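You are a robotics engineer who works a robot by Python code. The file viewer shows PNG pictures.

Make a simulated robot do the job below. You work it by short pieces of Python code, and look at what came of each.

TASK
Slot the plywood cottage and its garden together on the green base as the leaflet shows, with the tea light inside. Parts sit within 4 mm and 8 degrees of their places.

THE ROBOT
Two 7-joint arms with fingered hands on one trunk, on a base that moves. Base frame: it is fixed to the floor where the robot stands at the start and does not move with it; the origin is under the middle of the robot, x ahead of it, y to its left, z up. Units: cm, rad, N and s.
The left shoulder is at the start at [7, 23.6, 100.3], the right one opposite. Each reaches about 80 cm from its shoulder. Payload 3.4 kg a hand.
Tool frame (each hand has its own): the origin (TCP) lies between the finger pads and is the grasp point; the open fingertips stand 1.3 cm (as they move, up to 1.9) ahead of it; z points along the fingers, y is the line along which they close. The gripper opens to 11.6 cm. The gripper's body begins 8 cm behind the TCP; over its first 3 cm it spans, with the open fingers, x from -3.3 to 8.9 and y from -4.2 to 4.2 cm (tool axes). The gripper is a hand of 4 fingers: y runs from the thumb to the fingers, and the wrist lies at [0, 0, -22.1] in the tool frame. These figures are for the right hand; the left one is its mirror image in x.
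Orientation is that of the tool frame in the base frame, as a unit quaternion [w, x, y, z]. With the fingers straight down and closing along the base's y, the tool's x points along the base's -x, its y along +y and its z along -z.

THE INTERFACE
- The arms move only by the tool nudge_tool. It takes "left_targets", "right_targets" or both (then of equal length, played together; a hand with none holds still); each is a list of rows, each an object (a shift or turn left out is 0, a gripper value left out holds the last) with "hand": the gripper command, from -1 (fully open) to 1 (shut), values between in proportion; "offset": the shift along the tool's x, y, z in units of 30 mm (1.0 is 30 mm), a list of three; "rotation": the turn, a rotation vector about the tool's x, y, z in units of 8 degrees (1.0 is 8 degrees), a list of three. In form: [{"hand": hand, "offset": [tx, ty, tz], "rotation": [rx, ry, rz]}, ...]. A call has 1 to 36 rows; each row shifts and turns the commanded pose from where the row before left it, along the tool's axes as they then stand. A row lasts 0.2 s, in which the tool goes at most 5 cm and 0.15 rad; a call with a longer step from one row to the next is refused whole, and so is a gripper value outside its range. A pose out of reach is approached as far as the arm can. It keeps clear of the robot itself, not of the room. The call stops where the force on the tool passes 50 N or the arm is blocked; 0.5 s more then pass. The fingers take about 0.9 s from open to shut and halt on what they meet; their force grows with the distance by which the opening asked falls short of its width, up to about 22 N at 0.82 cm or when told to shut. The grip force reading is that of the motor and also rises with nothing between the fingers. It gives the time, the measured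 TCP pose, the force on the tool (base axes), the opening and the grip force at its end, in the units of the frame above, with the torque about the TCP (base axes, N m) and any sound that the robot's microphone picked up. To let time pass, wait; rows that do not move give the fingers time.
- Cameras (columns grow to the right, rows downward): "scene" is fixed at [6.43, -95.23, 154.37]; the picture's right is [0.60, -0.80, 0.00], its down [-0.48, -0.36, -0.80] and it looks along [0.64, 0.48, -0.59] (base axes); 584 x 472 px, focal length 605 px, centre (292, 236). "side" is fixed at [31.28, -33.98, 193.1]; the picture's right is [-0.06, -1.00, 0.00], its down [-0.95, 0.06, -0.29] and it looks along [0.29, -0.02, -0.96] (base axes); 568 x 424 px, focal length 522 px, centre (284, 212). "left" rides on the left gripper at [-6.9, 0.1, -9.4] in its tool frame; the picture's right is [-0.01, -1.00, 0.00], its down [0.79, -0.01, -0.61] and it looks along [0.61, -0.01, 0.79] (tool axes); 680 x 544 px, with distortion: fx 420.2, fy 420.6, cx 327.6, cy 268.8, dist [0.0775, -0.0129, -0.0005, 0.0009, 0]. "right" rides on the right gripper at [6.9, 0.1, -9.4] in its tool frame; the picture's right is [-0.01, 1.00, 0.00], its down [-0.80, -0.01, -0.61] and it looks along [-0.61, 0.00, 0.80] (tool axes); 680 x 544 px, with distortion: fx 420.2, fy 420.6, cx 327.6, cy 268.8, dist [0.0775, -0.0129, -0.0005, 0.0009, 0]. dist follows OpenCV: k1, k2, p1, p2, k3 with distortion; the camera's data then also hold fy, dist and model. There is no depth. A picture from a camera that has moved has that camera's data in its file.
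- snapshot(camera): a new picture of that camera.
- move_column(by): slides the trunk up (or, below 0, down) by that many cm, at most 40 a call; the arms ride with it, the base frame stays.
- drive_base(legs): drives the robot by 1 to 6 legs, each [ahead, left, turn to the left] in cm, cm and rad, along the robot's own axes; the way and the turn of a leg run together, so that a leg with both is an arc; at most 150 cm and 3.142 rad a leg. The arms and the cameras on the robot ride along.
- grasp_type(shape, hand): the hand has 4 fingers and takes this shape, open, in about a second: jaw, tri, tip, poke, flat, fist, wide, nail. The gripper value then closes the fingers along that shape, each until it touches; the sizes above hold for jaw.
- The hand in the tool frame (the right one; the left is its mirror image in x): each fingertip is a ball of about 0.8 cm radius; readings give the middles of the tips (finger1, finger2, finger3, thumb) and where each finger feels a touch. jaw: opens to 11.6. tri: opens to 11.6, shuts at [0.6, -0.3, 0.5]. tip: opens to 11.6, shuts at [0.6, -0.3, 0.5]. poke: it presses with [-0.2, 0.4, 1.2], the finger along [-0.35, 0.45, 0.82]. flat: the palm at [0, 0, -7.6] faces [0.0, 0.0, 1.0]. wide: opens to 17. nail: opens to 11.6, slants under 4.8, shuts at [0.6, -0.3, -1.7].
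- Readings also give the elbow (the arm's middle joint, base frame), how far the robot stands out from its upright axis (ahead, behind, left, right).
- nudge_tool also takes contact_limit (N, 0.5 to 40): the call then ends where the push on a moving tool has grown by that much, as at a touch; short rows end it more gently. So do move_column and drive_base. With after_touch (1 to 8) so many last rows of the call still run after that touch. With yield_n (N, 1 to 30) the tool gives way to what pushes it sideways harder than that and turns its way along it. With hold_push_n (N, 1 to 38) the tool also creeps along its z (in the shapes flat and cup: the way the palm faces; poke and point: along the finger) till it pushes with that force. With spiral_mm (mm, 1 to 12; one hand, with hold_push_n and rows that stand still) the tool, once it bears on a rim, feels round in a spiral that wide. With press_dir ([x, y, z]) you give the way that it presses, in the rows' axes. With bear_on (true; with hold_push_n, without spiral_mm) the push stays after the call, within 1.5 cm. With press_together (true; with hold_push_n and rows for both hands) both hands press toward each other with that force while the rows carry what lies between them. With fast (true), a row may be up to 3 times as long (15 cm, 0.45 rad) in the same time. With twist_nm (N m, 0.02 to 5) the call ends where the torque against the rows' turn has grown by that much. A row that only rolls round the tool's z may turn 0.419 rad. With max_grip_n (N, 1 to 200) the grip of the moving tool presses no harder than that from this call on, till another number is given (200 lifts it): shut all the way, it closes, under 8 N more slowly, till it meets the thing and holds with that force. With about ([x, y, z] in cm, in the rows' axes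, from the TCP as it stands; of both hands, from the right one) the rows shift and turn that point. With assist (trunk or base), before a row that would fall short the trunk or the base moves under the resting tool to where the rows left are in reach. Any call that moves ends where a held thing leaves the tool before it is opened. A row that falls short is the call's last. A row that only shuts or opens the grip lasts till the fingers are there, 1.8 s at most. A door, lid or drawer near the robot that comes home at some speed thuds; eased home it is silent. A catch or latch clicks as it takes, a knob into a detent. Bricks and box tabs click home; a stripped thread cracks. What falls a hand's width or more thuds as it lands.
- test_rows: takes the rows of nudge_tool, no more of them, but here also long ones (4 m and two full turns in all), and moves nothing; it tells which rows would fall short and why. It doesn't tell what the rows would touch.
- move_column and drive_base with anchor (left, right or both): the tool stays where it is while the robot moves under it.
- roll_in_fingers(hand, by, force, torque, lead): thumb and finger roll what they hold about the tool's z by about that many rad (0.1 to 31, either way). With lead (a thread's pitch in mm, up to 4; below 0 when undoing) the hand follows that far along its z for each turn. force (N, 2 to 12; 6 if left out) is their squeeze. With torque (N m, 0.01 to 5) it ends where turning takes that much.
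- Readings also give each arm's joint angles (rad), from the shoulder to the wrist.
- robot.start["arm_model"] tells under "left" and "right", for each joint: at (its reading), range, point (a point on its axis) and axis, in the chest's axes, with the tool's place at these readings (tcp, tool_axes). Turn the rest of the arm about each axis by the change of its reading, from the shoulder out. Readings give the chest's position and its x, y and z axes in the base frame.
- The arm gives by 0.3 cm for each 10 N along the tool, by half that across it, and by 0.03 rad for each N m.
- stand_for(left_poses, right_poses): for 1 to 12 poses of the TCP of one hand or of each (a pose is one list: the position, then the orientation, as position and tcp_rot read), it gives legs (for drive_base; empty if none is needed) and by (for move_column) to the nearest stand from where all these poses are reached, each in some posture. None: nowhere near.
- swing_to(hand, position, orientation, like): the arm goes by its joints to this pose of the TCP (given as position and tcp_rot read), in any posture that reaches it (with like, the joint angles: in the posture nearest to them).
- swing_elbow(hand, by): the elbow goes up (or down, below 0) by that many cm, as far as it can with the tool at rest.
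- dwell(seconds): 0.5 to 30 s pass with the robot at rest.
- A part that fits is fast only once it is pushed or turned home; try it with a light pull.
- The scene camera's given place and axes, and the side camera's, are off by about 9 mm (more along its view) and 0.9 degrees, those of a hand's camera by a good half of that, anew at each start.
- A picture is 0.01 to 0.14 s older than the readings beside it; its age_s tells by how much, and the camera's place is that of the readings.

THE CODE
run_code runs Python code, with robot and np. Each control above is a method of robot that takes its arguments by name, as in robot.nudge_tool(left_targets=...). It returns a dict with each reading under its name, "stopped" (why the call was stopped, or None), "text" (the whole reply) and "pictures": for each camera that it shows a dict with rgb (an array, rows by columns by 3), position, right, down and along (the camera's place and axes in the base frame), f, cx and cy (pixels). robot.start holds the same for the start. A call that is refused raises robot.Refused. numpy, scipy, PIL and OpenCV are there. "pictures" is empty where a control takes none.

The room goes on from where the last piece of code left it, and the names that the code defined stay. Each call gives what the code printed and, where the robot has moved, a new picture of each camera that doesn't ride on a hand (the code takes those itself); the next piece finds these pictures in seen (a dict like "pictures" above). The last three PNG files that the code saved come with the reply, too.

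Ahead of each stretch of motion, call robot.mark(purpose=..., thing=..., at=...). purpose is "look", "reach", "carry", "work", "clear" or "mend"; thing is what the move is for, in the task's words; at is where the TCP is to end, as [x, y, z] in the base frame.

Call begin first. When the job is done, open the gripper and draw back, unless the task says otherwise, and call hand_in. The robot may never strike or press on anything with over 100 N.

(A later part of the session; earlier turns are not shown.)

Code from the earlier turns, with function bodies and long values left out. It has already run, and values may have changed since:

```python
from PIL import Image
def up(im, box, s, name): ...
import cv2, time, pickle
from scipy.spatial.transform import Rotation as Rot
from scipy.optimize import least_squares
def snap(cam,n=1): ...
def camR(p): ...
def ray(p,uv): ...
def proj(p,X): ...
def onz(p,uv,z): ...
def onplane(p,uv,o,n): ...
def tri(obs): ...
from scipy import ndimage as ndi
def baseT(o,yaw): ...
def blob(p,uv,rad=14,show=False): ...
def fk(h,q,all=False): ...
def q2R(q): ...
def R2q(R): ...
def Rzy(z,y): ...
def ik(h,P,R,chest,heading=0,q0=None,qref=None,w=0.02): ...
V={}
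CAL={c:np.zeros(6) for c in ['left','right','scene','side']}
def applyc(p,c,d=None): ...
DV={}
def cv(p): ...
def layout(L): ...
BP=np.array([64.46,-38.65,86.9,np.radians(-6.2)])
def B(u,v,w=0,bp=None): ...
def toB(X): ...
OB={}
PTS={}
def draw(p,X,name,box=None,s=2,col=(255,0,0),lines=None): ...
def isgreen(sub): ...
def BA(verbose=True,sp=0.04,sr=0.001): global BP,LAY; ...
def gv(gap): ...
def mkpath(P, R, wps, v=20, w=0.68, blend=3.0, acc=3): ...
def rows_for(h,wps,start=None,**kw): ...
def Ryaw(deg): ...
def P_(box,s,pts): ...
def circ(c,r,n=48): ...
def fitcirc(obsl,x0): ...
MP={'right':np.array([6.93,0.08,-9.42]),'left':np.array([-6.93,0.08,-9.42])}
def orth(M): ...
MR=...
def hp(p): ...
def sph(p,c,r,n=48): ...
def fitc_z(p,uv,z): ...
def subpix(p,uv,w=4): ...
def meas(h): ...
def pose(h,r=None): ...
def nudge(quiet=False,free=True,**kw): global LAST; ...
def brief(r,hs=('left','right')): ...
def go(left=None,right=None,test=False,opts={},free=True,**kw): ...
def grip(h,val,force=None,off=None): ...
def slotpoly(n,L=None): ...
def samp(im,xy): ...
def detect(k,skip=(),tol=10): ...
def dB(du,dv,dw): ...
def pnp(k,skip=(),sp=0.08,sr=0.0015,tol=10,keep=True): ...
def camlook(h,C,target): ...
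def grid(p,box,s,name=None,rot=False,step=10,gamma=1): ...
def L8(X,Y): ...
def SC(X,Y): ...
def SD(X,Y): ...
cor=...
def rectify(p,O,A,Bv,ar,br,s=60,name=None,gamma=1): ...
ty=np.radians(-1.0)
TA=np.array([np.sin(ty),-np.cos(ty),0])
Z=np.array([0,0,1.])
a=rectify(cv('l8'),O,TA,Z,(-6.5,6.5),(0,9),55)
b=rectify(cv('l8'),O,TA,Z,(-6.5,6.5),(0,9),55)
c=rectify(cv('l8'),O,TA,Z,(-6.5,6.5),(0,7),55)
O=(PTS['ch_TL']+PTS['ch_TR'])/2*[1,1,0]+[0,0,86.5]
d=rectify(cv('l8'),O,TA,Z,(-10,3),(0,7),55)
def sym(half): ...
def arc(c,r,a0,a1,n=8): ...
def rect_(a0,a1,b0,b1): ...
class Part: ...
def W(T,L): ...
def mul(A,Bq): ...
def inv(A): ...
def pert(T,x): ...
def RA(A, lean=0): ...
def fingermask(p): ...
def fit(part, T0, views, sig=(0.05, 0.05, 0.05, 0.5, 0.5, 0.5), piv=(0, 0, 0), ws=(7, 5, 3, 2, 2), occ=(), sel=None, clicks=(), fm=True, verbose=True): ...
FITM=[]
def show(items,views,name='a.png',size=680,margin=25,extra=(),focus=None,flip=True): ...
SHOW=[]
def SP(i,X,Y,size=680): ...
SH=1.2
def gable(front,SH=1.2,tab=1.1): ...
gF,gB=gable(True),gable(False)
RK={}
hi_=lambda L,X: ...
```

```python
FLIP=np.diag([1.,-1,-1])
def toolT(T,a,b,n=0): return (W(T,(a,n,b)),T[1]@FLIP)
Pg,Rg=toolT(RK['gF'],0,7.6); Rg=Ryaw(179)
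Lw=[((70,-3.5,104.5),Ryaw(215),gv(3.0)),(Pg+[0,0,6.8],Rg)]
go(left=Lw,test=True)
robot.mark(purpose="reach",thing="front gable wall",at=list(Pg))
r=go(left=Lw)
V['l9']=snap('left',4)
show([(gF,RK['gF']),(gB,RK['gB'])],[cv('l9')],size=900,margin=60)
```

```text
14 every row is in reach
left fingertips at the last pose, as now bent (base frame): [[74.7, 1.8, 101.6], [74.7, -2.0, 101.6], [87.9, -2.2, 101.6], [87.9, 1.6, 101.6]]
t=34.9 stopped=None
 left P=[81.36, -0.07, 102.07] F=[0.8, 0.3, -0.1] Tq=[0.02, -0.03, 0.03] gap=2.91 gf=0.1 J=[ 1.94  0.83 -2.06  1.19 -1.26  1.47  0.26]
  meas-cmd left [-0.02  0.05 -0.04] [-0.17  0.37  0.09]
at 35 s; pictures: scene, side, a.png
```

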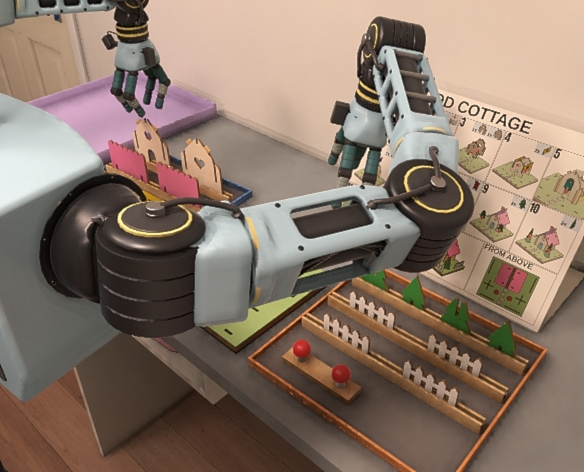

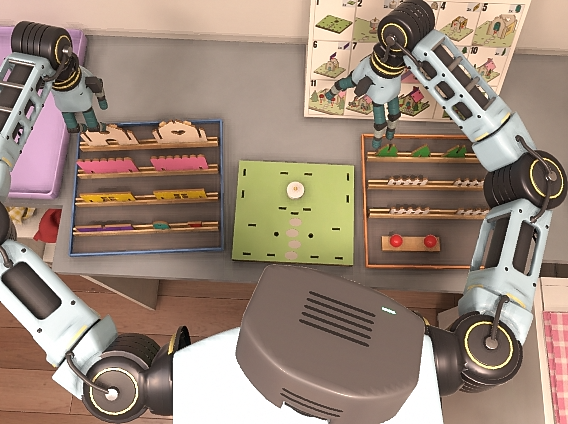

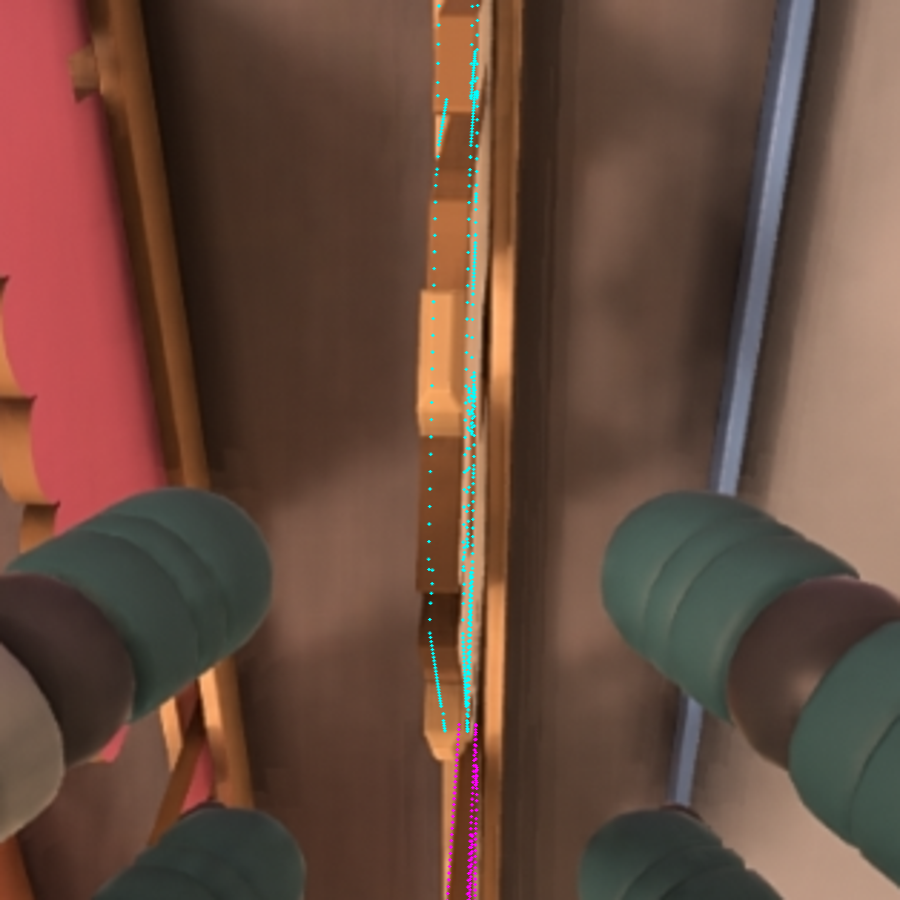

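```python
Pg=Pg+[-0.03,0,0]
r=go(left=[(Pg+[0,0,2.0],Rg)],v=12)
if np.linalg.norm(r['left_force'])<2.5: r=go(left=[(Pg,Rg)],v=2.5,acc=1,opts=dict(contact_limit=4))
V['l10']=snap('left',3)
show([(gF,RK['gF']),(gB,RK['gB'])],[cv('l10')],size=800,margin=30)
```

```text
t=36.2 stopped=None
 left P=[81.42, -0.02, 97.34] F=[-0.4, 1.5, -0.7] Tq=[0.0, 0.0, 0.01] gap=2.91 gf=0.1 J=[ 1.85  0.83 -2.08  1.2  -1.29  1.37  0.27]
  meas-cmd left [ 0.13  0.14 -0.04] [0.17 0.09 0.14]
t=37.5 stopped=None
 left P=[81.42, -0.14, 95.31] F=[-0.3, 0.6, -0.1] Tq=[0.02, -0.01, -0.01] gap=2.91 gf=0.1 J=[ 1.85  0.82 -2.13  1.2  -1.26  1.32  0.27]
  meas-cmd left [0.13 0.01 0.07] [0.21 0.08 0.17]
at 37 s; pictures: scene, side, a.png
```

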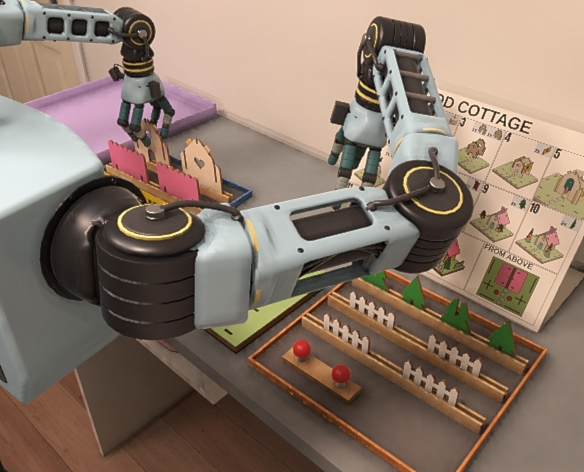

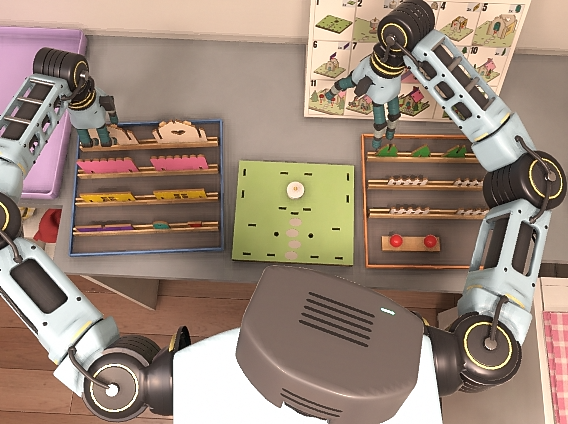

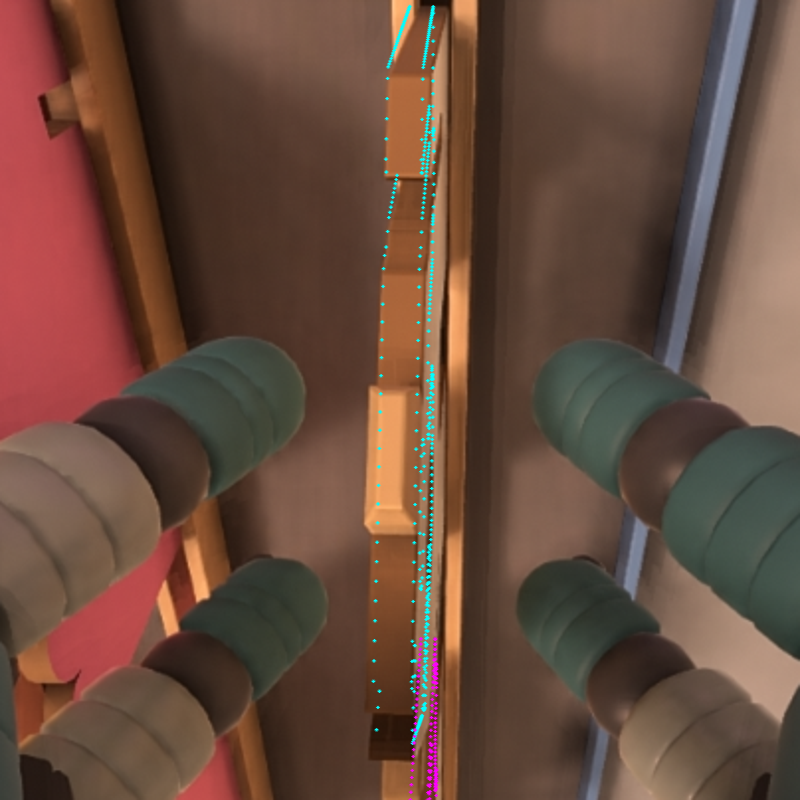

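```python
gF.t=gB.t=0.48
r=grip('left',1.0,22,off=[0,0.03,0])
V['l11']=snap('left',3)
T=fit(gF,RK['gF'],[(cv('l11'),'edge')],piv=(0,0,7),sig=(0.05,0.005,0.05,0.1,0.5,0.1),ws=(6,4,3,2))
show([(gF,T)],[cv('l11')],size=800,margin=30)
```

```text
t=39.4 stopped=None
 left P=[81.29, -0.31, 95.21] F=[0.6, -0.8, 0.8] Tq=[0.0, -0.02, -0.05] gap=0.0 gf=21.9 J=[ 1.85  0.83 -2.13  1.21 -1.26  1.31  0.27]
  left_touch: [[-1.91, 0.33, 0.39], [1.89, 0.3, 0.43], [1.94, -0.08, 0.42], [-1.92, -0.16, 0.44]]
  meas-cmd left [ 0.03 -0.1  -0.1 ] [ 0.19  0.02 -0.02]
  tips [[-1.92, 0.81, 0.47], [1.88, 0.83, 0.48], [1.88, -0.69, 0.42], [-1.96, -0.59, 0.39]]
fit d deg [ 1.58 -0.41  0.64] cm [ 0.11 -0.05  0.18] sd [0.07 0.22 0.05] [0.02 0.   0.06]  [137/298 in<0.7px]
at 39 s; pictures: scene, side, a.png
```

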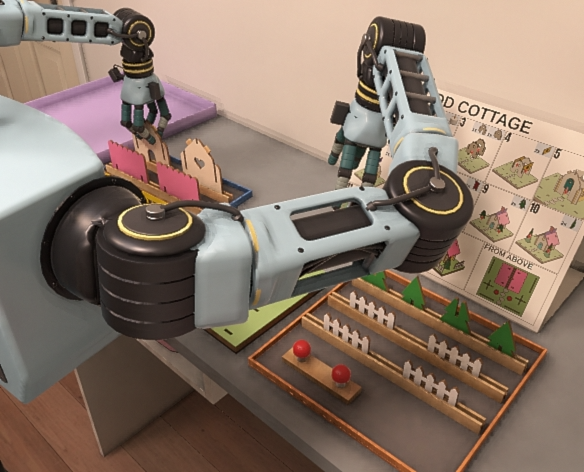

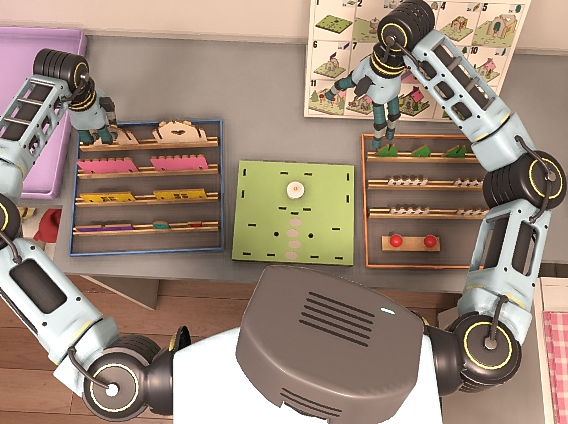

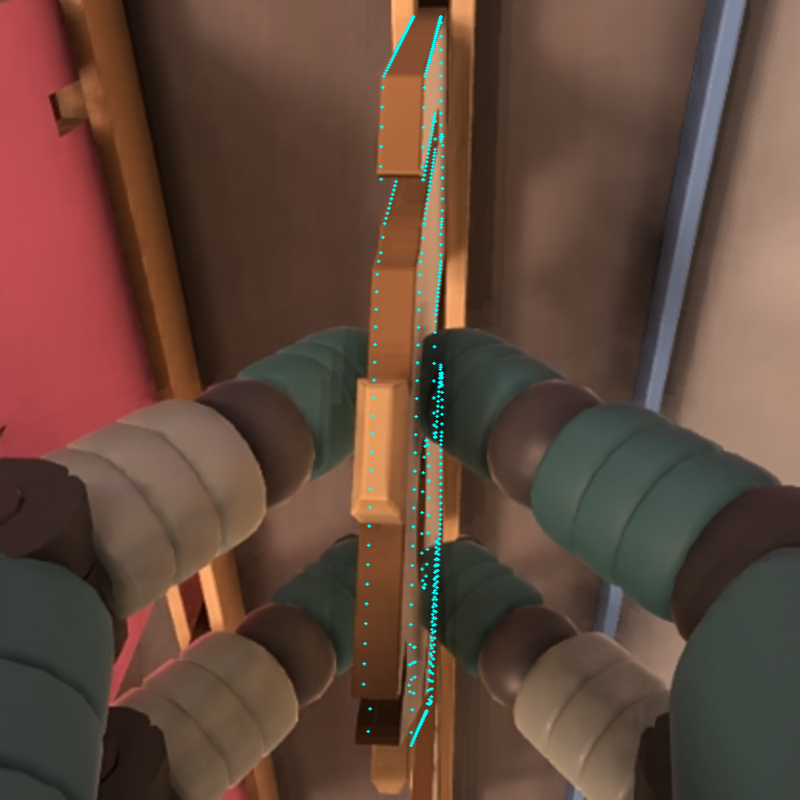

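```python
def coarse(part,T,p,piv,rng=(5,2,0.4),sel=None):
    im=np.sqrt(p['rgb'].astype(np.float32)/255)*255; im=cv2.GaussianBlur(im,(0,0),1.0); fmk=ndi.binary_dilation(fingermask(p),iterations=2).astype(np.float32)
    gx=cv2.Sobel(im,cv2.CV_32F,1,0)/8; gx=np.minimum(np.linalg.norm(gx,axis=-1),7).astype(np.float32)*(1-fmk); gx=cv2.GaussianBlur(gx,(0,0),0.8)
    piv=np.array(piv,float); Tp=(W(T,piv),T[1]); best=(-1,None)
    c=T[1].T@(p['position']-T[0]); L=[]
    sv=(((c[[0,2]]-part.pts)*part.nr).sum(1)>0)&part.use; L0=np.c_[part.pts[:,0],0*part.pts[:,0],part.pts[:,1]]
    sv&=~part.blocked(L0+0.06*np.c_[part.nr[:,0],0*part.nr[:,0],part.nr[:,1]],c*[1,0,1]+[0,0.01,0])
    L0=L0[sv]; tg=np.c_[part.tg[sv,0],0*part.tg[sv,0],part.tg[sv,1]]
    if sel is not None: k=sel(L0,W(T,L0)); L0,tg=L0[k],tg[k]
    w=np.linalg.norm(proj(p,W(T,L0+0.1*tg))-proj(p,W(T,L0)),axis=1); L=np.vstack([L0+[0,part.t/2,0],L0-[0,part.t/2,0]]); w=np.r_[w,w]
    for le in np.arange(-rng[0],rng[0]+.01,0.4):
        for ya in np.arange(-rng[1],rng[1]+.01,0.5):
            R=Tp[1]@Rot.from_rotvec(np.radians([le,0,ya])).as_matrix(); X=Tp[0]+(L-piv)@R.T; ns=np.arange(-rng[2],rng[2]+.001,0.025)
            q=proj(p,(X[None]+ns[:,None,None]*R[:,1]).reshape(-1,3)).reshape(len(ns),-1,2); sc=(samp(gx,q)*w).sum(1); j=sc.argmax()
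            if sc[j]>best[0]: O=Tp[0]+ns[j]*R[:,1]; best=(sc[j],(O-R@piv,R),(le,ya,ns[j]))
    print('coarse',np.round(best[2],2)); return best[1]
T=coarse(gF,RK['gF'],cv('l11'),(0,0,7))
T=fit(gF,T,[(cv('l11'),'edge')],piv=(0,0,7),sig=(0.05,0.003,0.05,0.05,0.5,0.05),ws=(3,2,2))
def camT(p): return (np.array(p['position']),camR(p))
def handT(p):  # true tool pose from a calibrated view
    h=p['cam']; n=applyc(dict(position=MP[h],right=MR[h][:,0],down=MR[h][:,1],along=MR[h][:,2]),CAL[h]); return mul(camT(p),inv(camT(n)))
INH=mul(inv(handT(cv('l11'))),T); print('in hand',INH[0],np.degrees(Rot.from_matrix(INH[1]@FLIP).as_rotvec()))
def BT(u,v,w=0,turn=0):
    a=np.radians(turn); return (B(u,v,w),RA(dB(np.cos(a),np.sin(a),0)))
GOAL={'gF':BT(0,1),'gB':BT(0,9)}
def up_(T,d): return (T[0]+[0,0,d],T[1])
Pt,Rt=mul(up_(GOAL['gF'],2.2),inv(INH)); P,R=pose('left')
Lw=[(P+[0,0,3],R),(P+[0,0,10.5],R),(P+[-6,-3,11],R),(np.r_[Pt[0]+1,Pt[1]+9,105.5],Rt),(Pt+[0,0,3],Rt),(Pt,Rt)]
go(left=Lw,test=True)
robot.mark(purpose="carry",thing="front gable wall",at=list(Pt-[0,0,2.2]))
r=go(left=Lw,v=18,blend=2.0)
V['l12']=snap('left',4); V['r13']=snap('right',4); a=pnp('l12'); b=pnp('r13')
T=mul(handT(a),INH)
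show([(gF,T)],[a,b],margin=30)
```

```text
coarse [3.8 1.5 0. ]
fit d deg [-0.02  0.31  0.1 ] cm [0.01 0.01 0.05] sd [0.04 0.15 0.06] [0.01 0.   0.03]  [129/278 in<0.7px]
in hand [-0.07 -0.59  7.52] [ 4.14  0.18 -1.49]
17 every row is in reach
left fingertips at the last pose, as now bent (base frame): [[63.7, -36.8, 97.2], [63.2, -40.6, 97.2], [64.7, -40.8, 97.1], [65.1, -37.0, 97.1]]
t=44.6 stopped=None
 left P=[64.16, -38.88, 97.74] F=[0.3, -0.4, 0.2] Tq=[0.01, 0.0, -0.01] gap=0.0 gf=22.0 J=[ 1.96  0.16 -1.97  1.7  -1.14  1.24  1.23]
  left_touch: [[-1.85, 0.28, 0.43], [1.88, 0.32, 0.35], [1.88, -0.18, 0.42], [-1.81, -0.21, 0.43]]
  meas-cmd left [-0.17 -0.1   0.12] [ 0.12 -0.2  -0.21]
l12 ['mushL', 'gbL', 'gbR'] max px 0.12 d(mrad,mm) [-0.23 -0.02 -0.73 -0.52  0.41 -0.42]
r13 ['ff3', 'ff4', 'treeR', 'mushR', 'door', 'gbL', 'gbR', 'sfL1', 'sfL2', 'sfR1', 'sfR2'] max px 0.08 d(mrad,mm) [ 0.06  0.2  -1.83 -0.36 -0.37  0.55]
at 45 s; pictures: scene, side, a.png
```

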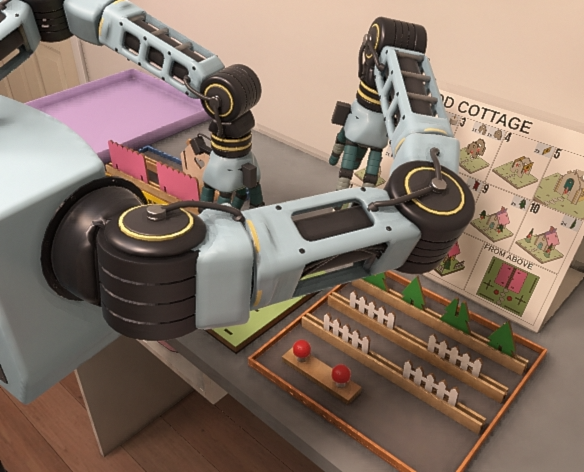

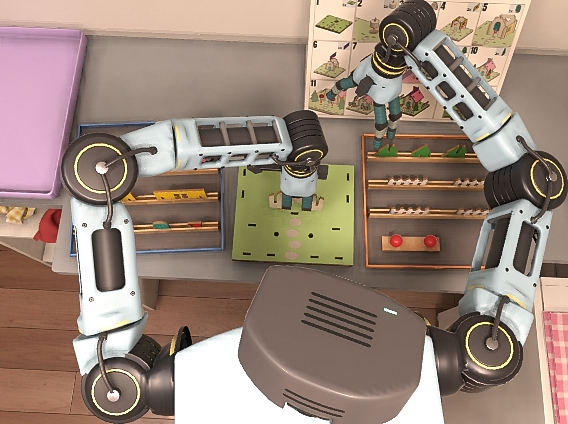

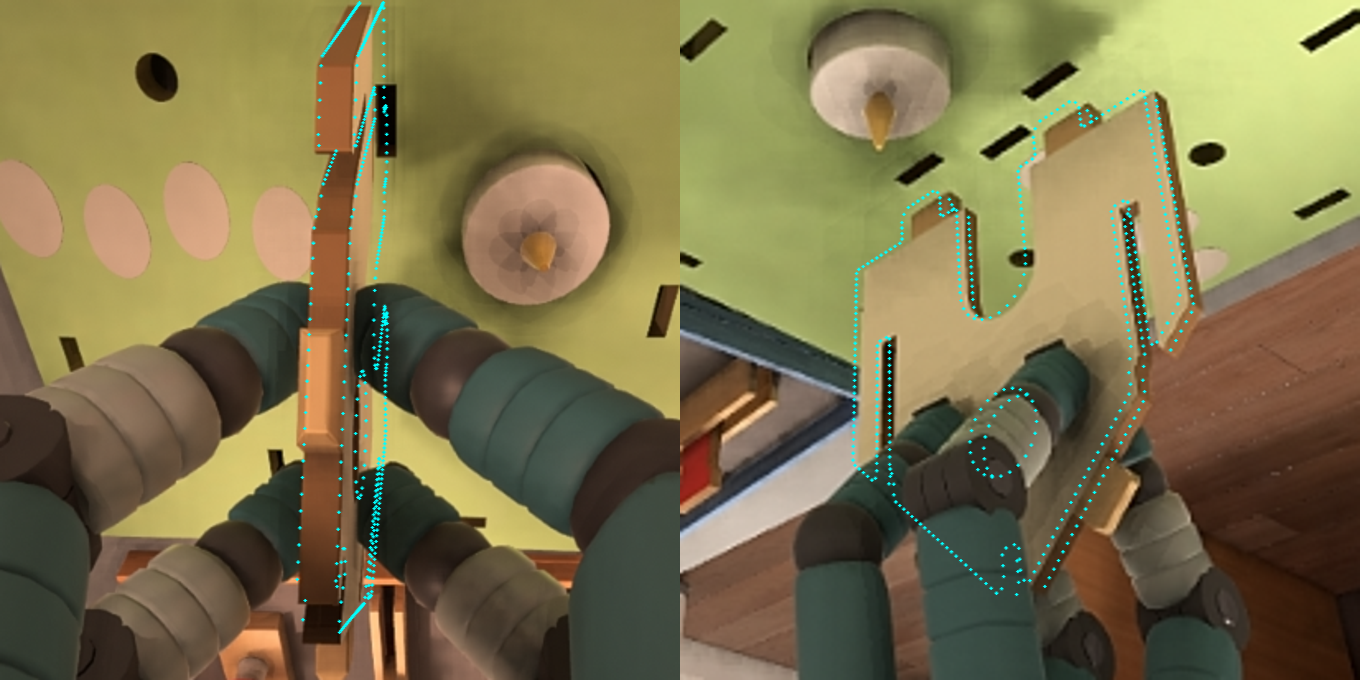

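```python
T=coarse(gF,T,a,(0,0,7),rng=(4,2,0.4))
T=fit(gF,T,[(a,'edge'),(b,'face')],piv=(0,0,7),ws=(6,4,3,2,2),sel=lambda L,X:L[:,2]>0.3)
def rel(T,G):
    D=mul(inv(G),T); print('part vs goal: a,n,b',D[0],'deg (lean,roll,yaw)',np.degrees(Rot.from_matrix(D[1]).as_rotvec())); return D
rel(T,GOAL['gF'])
show([(gF,T)],[a,b],margin=20)
rectify(b,W(T,(0,0.24,0)),T[1][:,0],T[1][:,2],(-6,6),(-2,4),100,'b.png');
```

```text
coarse [-2.  -1.  -0.1]
fit d deg [0.2  0.28 0.16] cm [0.08 0.   0.04] sd [0.04 0.14 0.04] [0.01 0.   0.02]  [215/257 in<0.7px] [155/205 in<0.7px]
part vs goal: a,n,b [ 0.14 -0.49  2.37] deg (lean,roll,yaw) [-1.64  0.45 -1.06]
at 45 s; pictures: a.png, b.png
```

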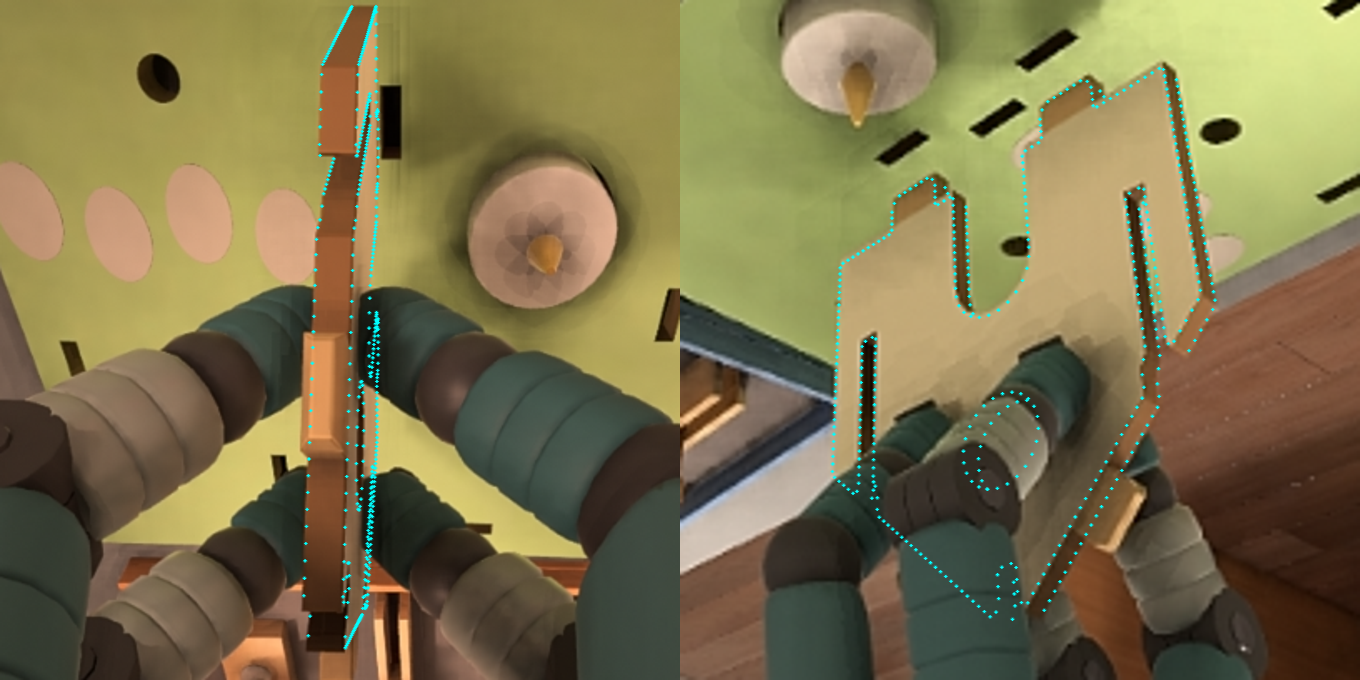

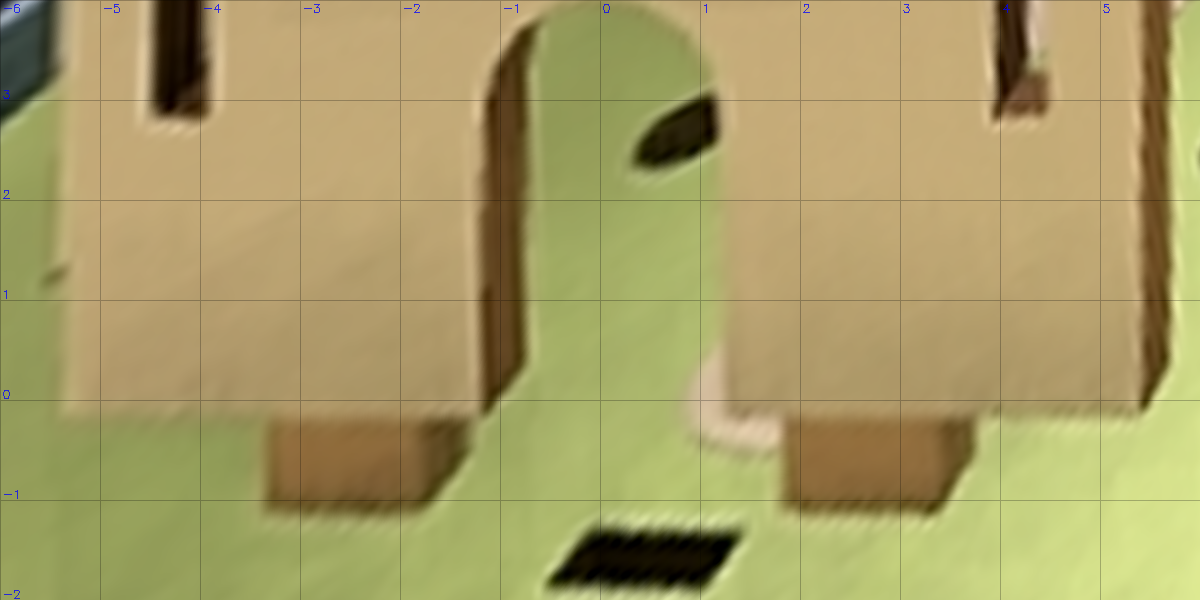

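```python
def gable(front,SH=1.05,tab=1.1):
    up_=[(5.4,SH),(5.4,7.45),(4.55,8.27),(4.46,8.1),(4.46,4.06),(3.94,4.06),(3.94,8.1),(3.8,8.45),(3.8,9.02),(2.78,10.02),(1.76,11.02),(0.42,12.35),(0.26,12.1),(0.26,11.37),(0,11.37)]
    bot=[(1.8,SH),(1.8,SH-tab+.3),(1.95,SH-tab),(3.25,SH-tab),(3.4,SH-tab+.3),(3.4,SH)]
    st=(arc((0,4.0),1.2,90,0,7)+[(1.2,SH)]) if front else [(0,SH)]
    P=[sym(st+bot+up_)-[0,SH]]
    if front: P.append(np.array(arc((0,8.58),1.09,360,0,25)[:-1])-[0,SH])
    else: P.append((sym([(0,5.56),(0.75,6.2),(1.3,6.75),(1.5,7.3),(1.35,7.85),(0.95,8.3),(0.5,8.3),(0,7.7)])[::-1])-[0,SH])
    return Part(P,t=0.48,use=lambda a,b:(b>-0.05)&~((np.abs(np.abs(a)-2.3)<0.6)&(b>8))&~((np.abs(a)<1.6)&(b>6.2)&(b<7.5)&(not front)))
gF,gB=gable(True),gable(False); RK['gB']=up_(RK['gB'],-0.15)
T=fit(gF,up_(T,-0.15),[(a,'edge'),(b,'face')],piv=(0,0,7),ws=(3,2,2)); rel(T,GOAL['gF'])
def movepart(h,T,Tto,via=(),**kw):
    C=pose(h); wps=[mul(mul(t,inv(T)),C) for t in list(via)+[Tto]]; return go(**{h:wps},**kw)
NV=[20]
def look(h,obs=True,n=3):
    out=[]
    for c in [h]+([{'left':'right','right':'left'}[h]] if obs else []):
        NV[0]+=1; k=c[0]+str(NV[0]); V[k]=snap(c,n); out.append(pnp(k,keep=True))
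    return out
INH=mul(inv(handT(a)),T)
r=movepart('left',T,up_(GOAL['gF'],1.4),v=3,acc=2)
a,b=look('left'); T=fit(gF,mul(handT(a),INH),[(a,'edge'),(b,'face')],piv=(0,0,7),ws=(3,2,2)); rel(T,GOAL['gF'])
show([(gF,T)],[a,b],margin=20,extra=[slotpoly('gfL'),slotpoly('gfR')])
```

```text
fit d deg [-0.01  0.04 -0.  ] cm [ 0.   -0.01  0.01] sd [0.03 0.12 0.03] [0.01 0.   0.01]  [242/287 in<0.7px] [202/241 in<0.7px]
part vs goal: a,n,b [ 0.14 -0.5   2.22] deg (lean,roll,yaw) [-1.65  0.49 -1.07]
t=45.6 stopped=None
 left P=[64.53, -38.43, 96.69] F=[0.7, 0.3, 0.1] Tq=[0.03, 0.06, 0.04] gap=0.0 gf=22.3 J=[ 1.96  0.18 -2.    1.73 -1.18  1.19  1.26]
  left_touch: [[-1.9, 0.27, 0.41], [1.85, 0.22, 0.43], [1.98, -0.24, 0.39], [-1.86, -0.11, 0.37]]
  meas-cmd left [-0.06  0.17 -0.11] [-0.14  0.03 -0.16]
l21 ['mushL', 'gbL', 'gbR'] max px 0.04 d(mrad,mm) [ 0.53  0.79 -0.46 -1.12  0.49  0.56]
r22 ['ff3', 'ff4', 'treeR', 'mushR', 'gbL', 'gbR', 'sfL1', 'sfL2', 'sfR1', 'sfR2'] max px 0.10 d(mrad,mm) [ 0.05  0.19 -1.68 -0.37 -0.32  0.58]
fit d deg [-0.01 -0.   -0.11] cm [-0.01  0.    0.01] sd [0.03 0.14 0.03] [0.01 0.   0.02]  [237/287 in<0.7px] [188/242 in<0.7px]
part vs goal: a,n,b [-0.21 -0.05  1.33] deg (lean,roll,yaw) [-0.17 -0.29 -0.1 ]
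at 46 s; pictures: scene, side, a.png
```

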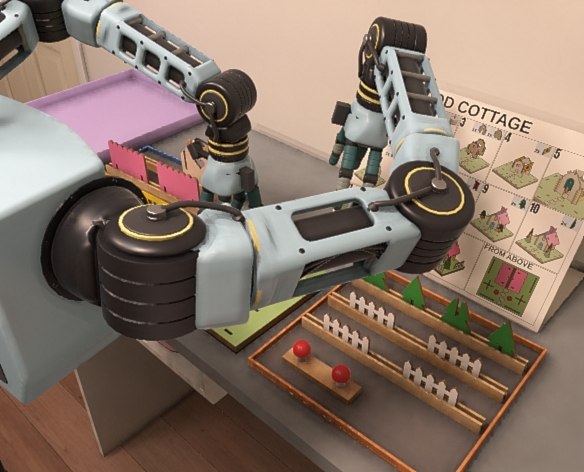

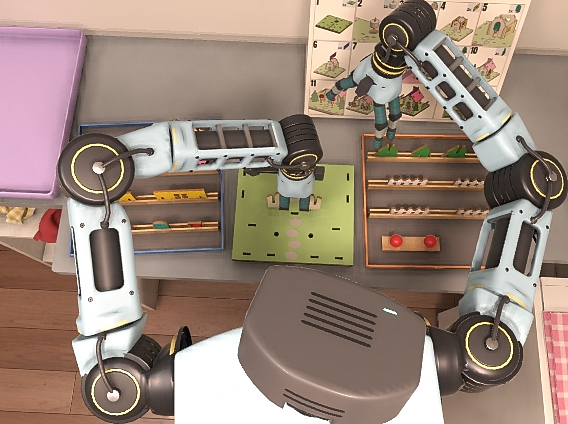

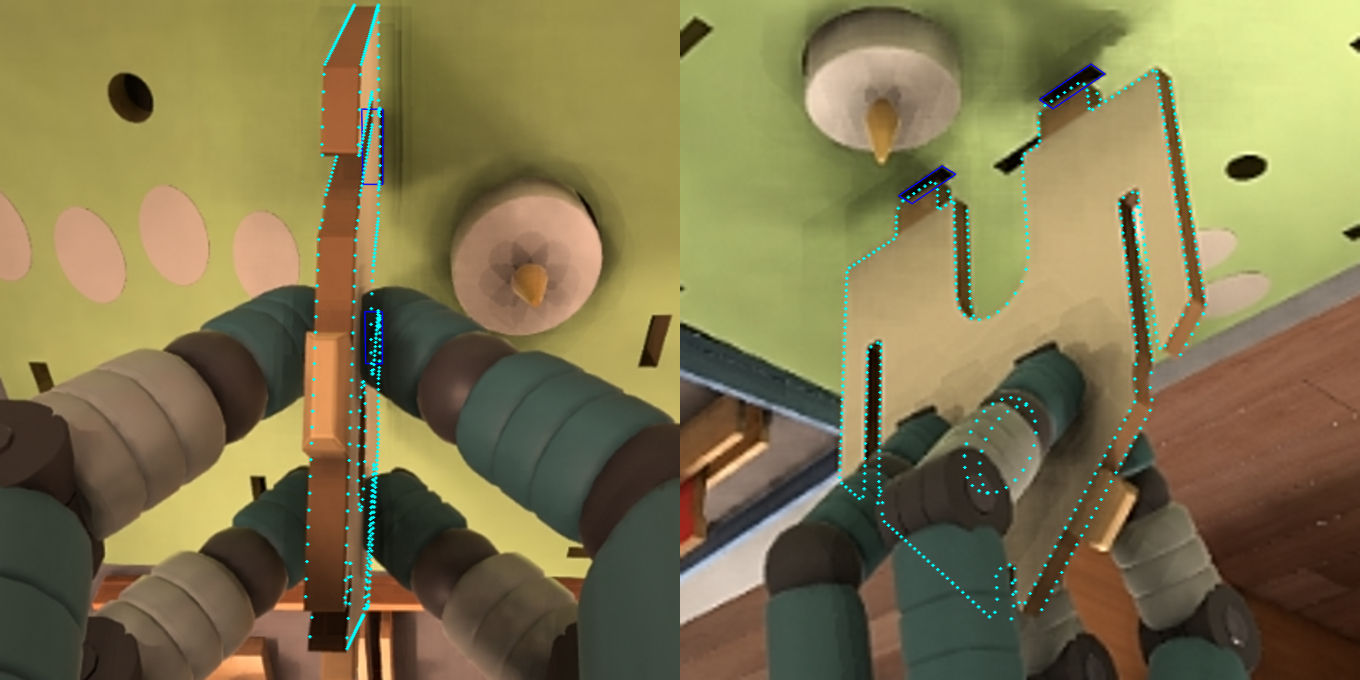

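```python
INH=mul(inv(handT(a)),T); G=GOAL['gF']
r=movepart('left',T,up_(G,-0.05),via=[pert(up_(G,1.22),np.r_[0,0,0,-0.04,0,0])],v=1.2,acc=1,blend=0.1,opts=dict(contact_limit=7))
a,b=look('left'); T=fit(gF,mul(handT(a),INH),[(a,'edge'),(b,'face')],piv=(0,0,7),ws=(3,2,2)); rel(T,G)
show([(gF,T)],[a,b],margin=20,size=500)
```

```text
t=47.3 stopped=None
 left P=[64.71, -38.85, 95.58] F=[0.3, 1.3, 1.7] Tq=[0.08, 0.04, 0.03] gap=0.0 gf=22.0 J=[ 1.94  0.15 -2.01  1.71 -1.2   1.18  1.27]
  left_touch: [[-1.9, 0.28, 0.45], [1.85, 0.32, 0.37], [1.9, -0.27, 0.35], [-1.94, -0.17, 0.4]]
  meas-cmd left [ 0.07 -0.01  0.17] [ 0.07 -0.14 -0.14]
l23 ['mushL', 'gbL', 'gbR'] max px 0.09 d(mrad,mm) [ 0.83  0.37 -0.2  -0.26  0.44 -0.14]
r24 ['ff3', 'ff4', 'treeR', 'mushR', 'gbL', 'gbR', 'sfL1', 'sfL2', 'sfR1', 'sfR2'] max px 0.08 d(mrad,mm) [-0.03  0.15 -1.79 -0.27 -0.42  0.6 ]
fit d deg [-1.26  0.19  0.06] cm [-0.02 -0.   -0.  ] sd [0.03 0.15 0.03] [0.01 0.   0.02]  [231/307 in<0.7px] [186/243 in<0.7px]
part vs goal: a,n,b [0.02 0.03 0.11] deg (lean,roll,yaw) [-1.08  0.38  0.01]
at 47 s; pictures: scene, side, a.png
```

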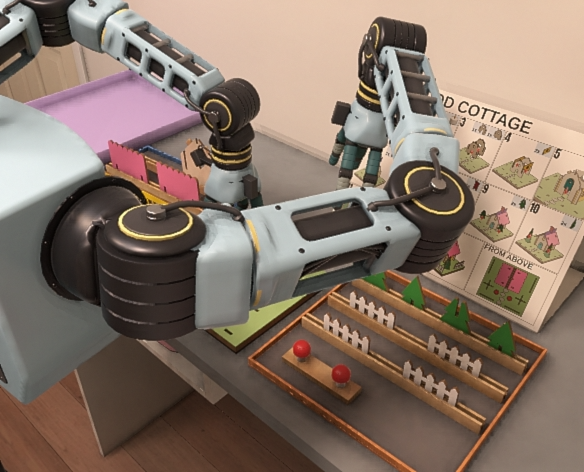

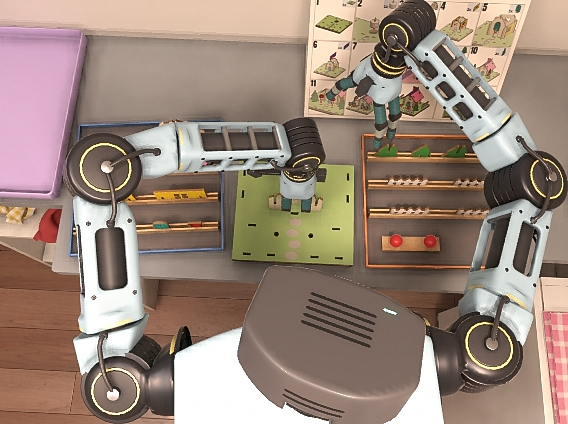

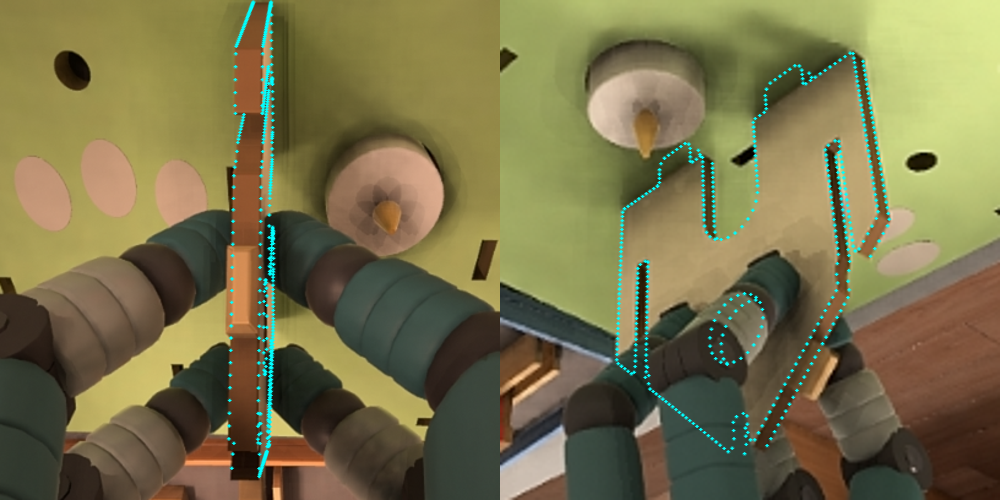

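```python
P,R=pose('left'); robot.mark(purpose="work",thing="front gable wall",at=list(P-[0,0,0.2]))
r=go(left=[(P+dB(0,-0.13,-0.5),R)],v=1.0,acc=1,opts=dict(contact_limit=15))
a,b=look('left'); T=fit(gF,T,[(a,'edge'),(b,'face')],piv=(0,0,0),ws=(4,3,2,2)); rel(T,G); print(toB(handT(a)[0]))
```

```text
t=48.1 stopped=None
 left P=[64.56, -38.8, 95.51] F=[0.3, 2.9, 12.9] Tq=[0.03, 0.0, 0.01] gap=0.0 gf=22.4 J=[ 1.93  0.15 -2.01  1.71 -1.21  1.17  1.28]
  left_touch: [[-1.85, 0.24, 0.44], [1.91, 0.22, 0.39], [1.94, -0.19, 0.4], [-1.89, -0.23, 0.38]]
  meas-cmd left [0.09 0.06 0.48] [-0.03 -0.23 -0.22]
l25 ['mushL', 'gbL', 'gbR'] max px 0.03 d(mrad,mm) [-0.12  0.67  0.62 -0.87  0.04  0.75]
r26 ['ff3', 'ff4', 'treeR', 'mushR', 'gbL', 'gbR', 'sfL1', 'sfL2', 'sfR1', 'sfR2'] max px 0.09 d(mrad,mm) [ 0.98 -0.53 -0.27  0.19 -0.55  0.55]
fit d deg [ 0.82 -0.38  0.  ] cm [ 0.01  0.   -0.06] sd [0.03 0.14 0.04] [0.01 0.   0.02]  [242/299 in<0.7px] [179/243 in<0.7px]
part vs goal: a,n,b [0.03 0.03 0.06] deg (lean,roll,yaw) [-0.26  0.    0.01]
[0.05 1.09 7.62]
at 48 s; pictures: scene, side
```

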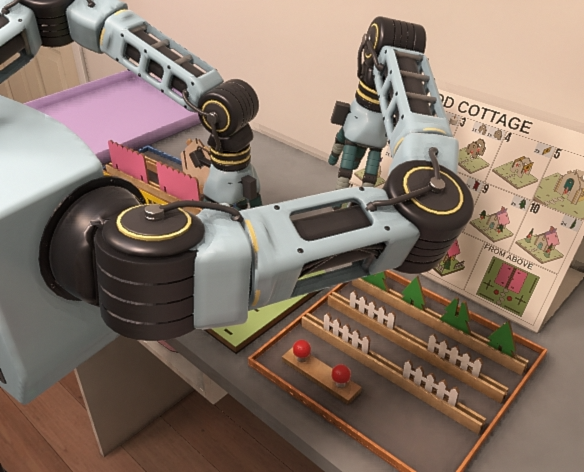

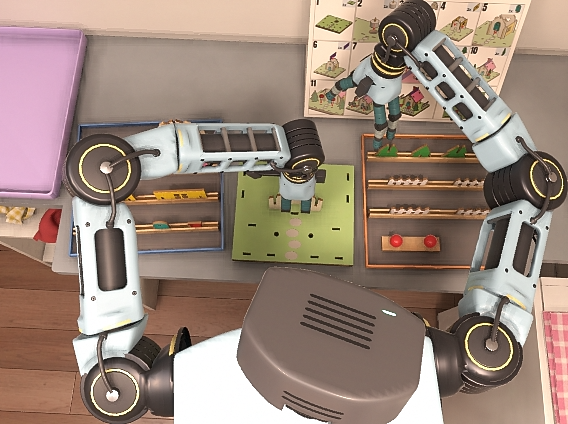

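```python
P,R=pose('left')
r=nudge(left_targets=[{'offset':[0,0,-0.12]},{'offset':[0,0,-0.09]},{'offset':[0,0,0]},{'offset':[0,0,0]},{'offset':[0,0,0]}],free=False)
a,b=look('left'); T=fit(gF,T,[(a,'edge'),(b,'face')],piv=(0,0,0),ws=(4,3,2,2)); rel(T,G); print(toB(handT(a)[0]))
```

```text
t=49.2 stopped=None
 left P=[64.41, -38.87, 95.37] F=[1.0, 2.5, 2.1] Tq=[0.01, -0.03, 0.06] gap=0.0 gf=21.7 J=[ 1.94  0.15 -2.01  1.72 -1.21  1.17  1.28]
  left_mean force: [0.98, 2.93, 3.57]
  left_touch: [[-1.93, 0.27, 0.35], [1.9, 0.27, 0.39], [1.84, -0.17, 0.36], [-1.92, -0.17, 0.33]]
  right_mean force: [-0.04, 0.1, -0.15]
  meas-cmd left [-0.05 -0.01 -0.1 ] [ 0.04 -0.18 -0.19]
l27 ['mushL', 'gbL', 'gbR'] max px 0.04 d(mrad,mm) [ 0.64  0.78 -0.64 -1.26  0.48 -1.14]
r28 ['ff3', 'ff4', 'treeR', 'mushR', 'gbL', 'gbR', 'sfL1', 'sfL2', 'sfR1', 'sfR2'] max px 0.07 d(mrad,mm) [ 0.48 -0.48 -0.36  1.28 -0.28 -0.1 ]
fit d deg [0.9  0.18 0.02] cm [ 0.01 -0.    0.03] sd [0.03 0.14 0.04] [0.01 0.   0.01]  [228/304 in<0.7px] [187/245 in<0.7px]
part vs goal: a,n,b [0.04 0.03 0.09] deg (lean,roll,yaw) [0.64 0.18 0.03]
[0.07 0.97 7.67]
at 49 s; pictures: scene, side
```

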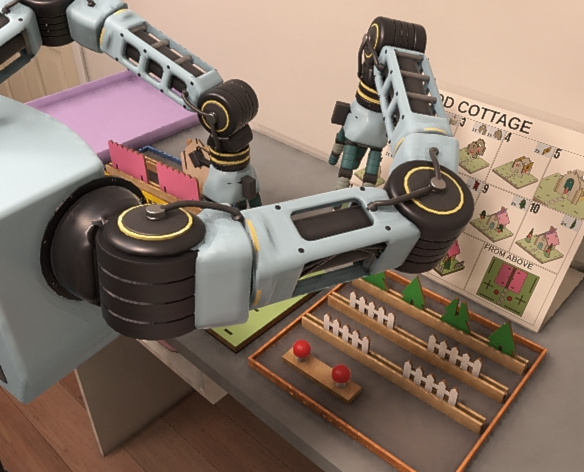

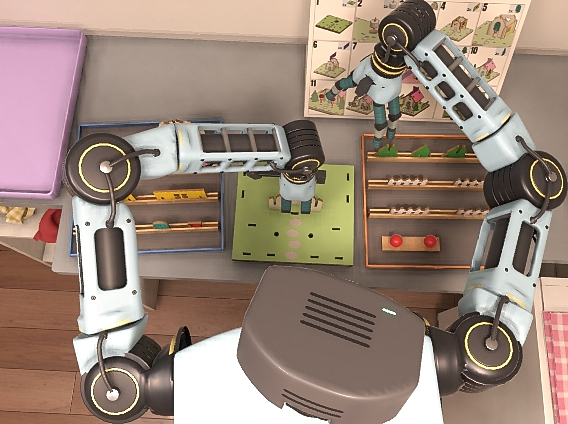

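```python
r=nudge(left_targets=[{'offset':[0,0,-0.04]},{'offset':[0,0,-0.04]},{'offset':[0,0,0]},{'offset':[0,0,0]},{'offset':[0,0,0]}],free=False)
a,b=look('left'); T=fit(gF,T,[(a,'edge'),(b,'face')],piv=(0,0,0),ws=(4,3,2,2)); rel(T,G); print(toB(handT(a)[0]))
```

```text
t=50.3 stopped=None
 left P=[64.49, -38.91, 95.7] F=[1.2, 1.1, -0.5] Tq=[0.16, -0.04, 0.03] gap=0.0 gf=22.4 J=[ 1.94  0.15 -2.01  1.72 -1.2   1.18  1.28]
  left_mean force: [0.58, 1.82, -1.13]
  left_touch: [[-1.91, 0.32, 0.47], [1.87, 0.3, 0.44], [1.98, -0.16, 0.37], [-1.89, -0.14, 0.4]]
  right_mean force: [-0.01, 0.06, 0.1]
  meas-cmd left [-0.01 -0.06 -0.15] [ 0.26 -0.11 -0.12]
l29 ['mushL', 'gbL', 'gbR'] max px 0.06 d(mrad,mm) [ 0.12  0.28 -1.94 -0.98  0.37  0.38]
r30 ['ff3', 'ff4', 'treeR', 'mushR', 'gbL', 'gbR', 'sfL1', 'sfL2', 'sfR1', 'sfR2'] max px 0.05 d(mrad,mm) [ 0.3  -0.71 -0.38  1.23 -0.28  0.05]
fit d deg [-0.63  0.69 -0.32] cm [-0.01 -0.02  0.16] sd [0.03 0.14 0.03] [0.01 0.   0.02]  [243/288 in<0.7px] [189/244 in<0.7px]
part vs goal: a,n,b [0.03 0.   0.25] deg (lean,roll,yaw) [ 0.01  0.87 -0.29]
[0.15 1.02 7.86]
at 50 s; pictures: scene, side
```

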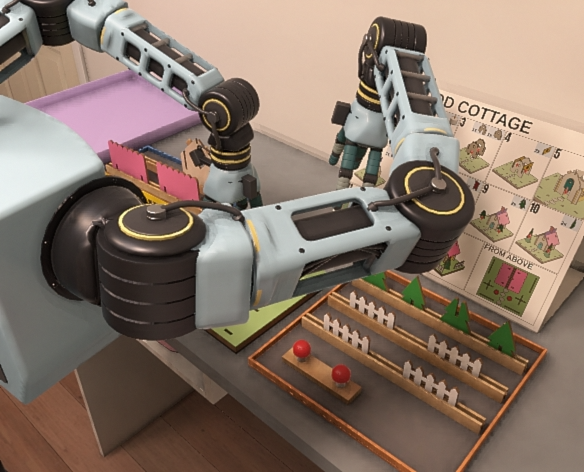

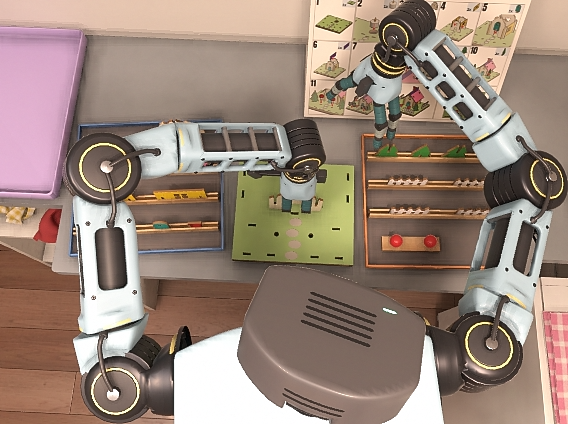

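```python
P,R=pose('left')
r=go(left=[(P+dB(-0.06,0,-1.15),R)],v=1.5,acc=1,opts=dict(contact_limit=22))
a,b=look('left'); T=fit(gF,up_(T,-0.15),[(a,'edge'),(b,'face')],piv=(0,0,0),ws=(4,3,2,2)); rel(T,G); print(toB(handT(a)[0]))
rectify(b,W(G,(0,0.26,0)),G[1][:,0],G[1][:,2],(-6,6),(-1,2),100,'b.png');
```

```text
t=51.6 stopped=None
 left P=[64.44, -38.79, 95.32] F=[0.9, 2.8, 20.3] Tq=[0.06, -0.03, 0.0] gap=0.01 gf=21.9 J=[ 1.93  0.15 -2.01  1.72 -1.21  1.17  1.28]
  left_touch: [[-1.89, 0.25, 0.4], [1.84, 0.34, 0.43], [1.95, -0.16, 0.48], [-1.85, -0.19, 0.42]]
  meas-cmd left [-0.06 -0.    0.68] [-0.13 -0.42 -0.14]
l31 ['mushL', 'gbL', 'gbR'] max px 0.05 d(mrad,mm) [-0.    0.3  -0.6  -0.79  0.29  0.02]
r32 ['ff3', 'ff4', 'treeR', 'mushR', 'gbL', 'gbR', 'sfL1', 'sfL2', 'sfR1', 'sfR2'] max px 0.08 d(mrad,mm) [-0.72 -1.24  0.08  0.98 -1.1   0.3 ]
fit d deg [-0.   -0.79  0.03] cm [ 0.    0.   -0.04] sd [0.03 0.15 0.03] [0.01 0.   0.02]  [246/295 in<0.7px] [175/243 in<0.7px]
part vs goal: a,n,b [0.03 0.   0.06] deg (lean,roll,yaw) [ 0.01  0.08 -0.26]
[0.05 1.01 7.58]
at 52 s; pictures: scene, side, b.png
```

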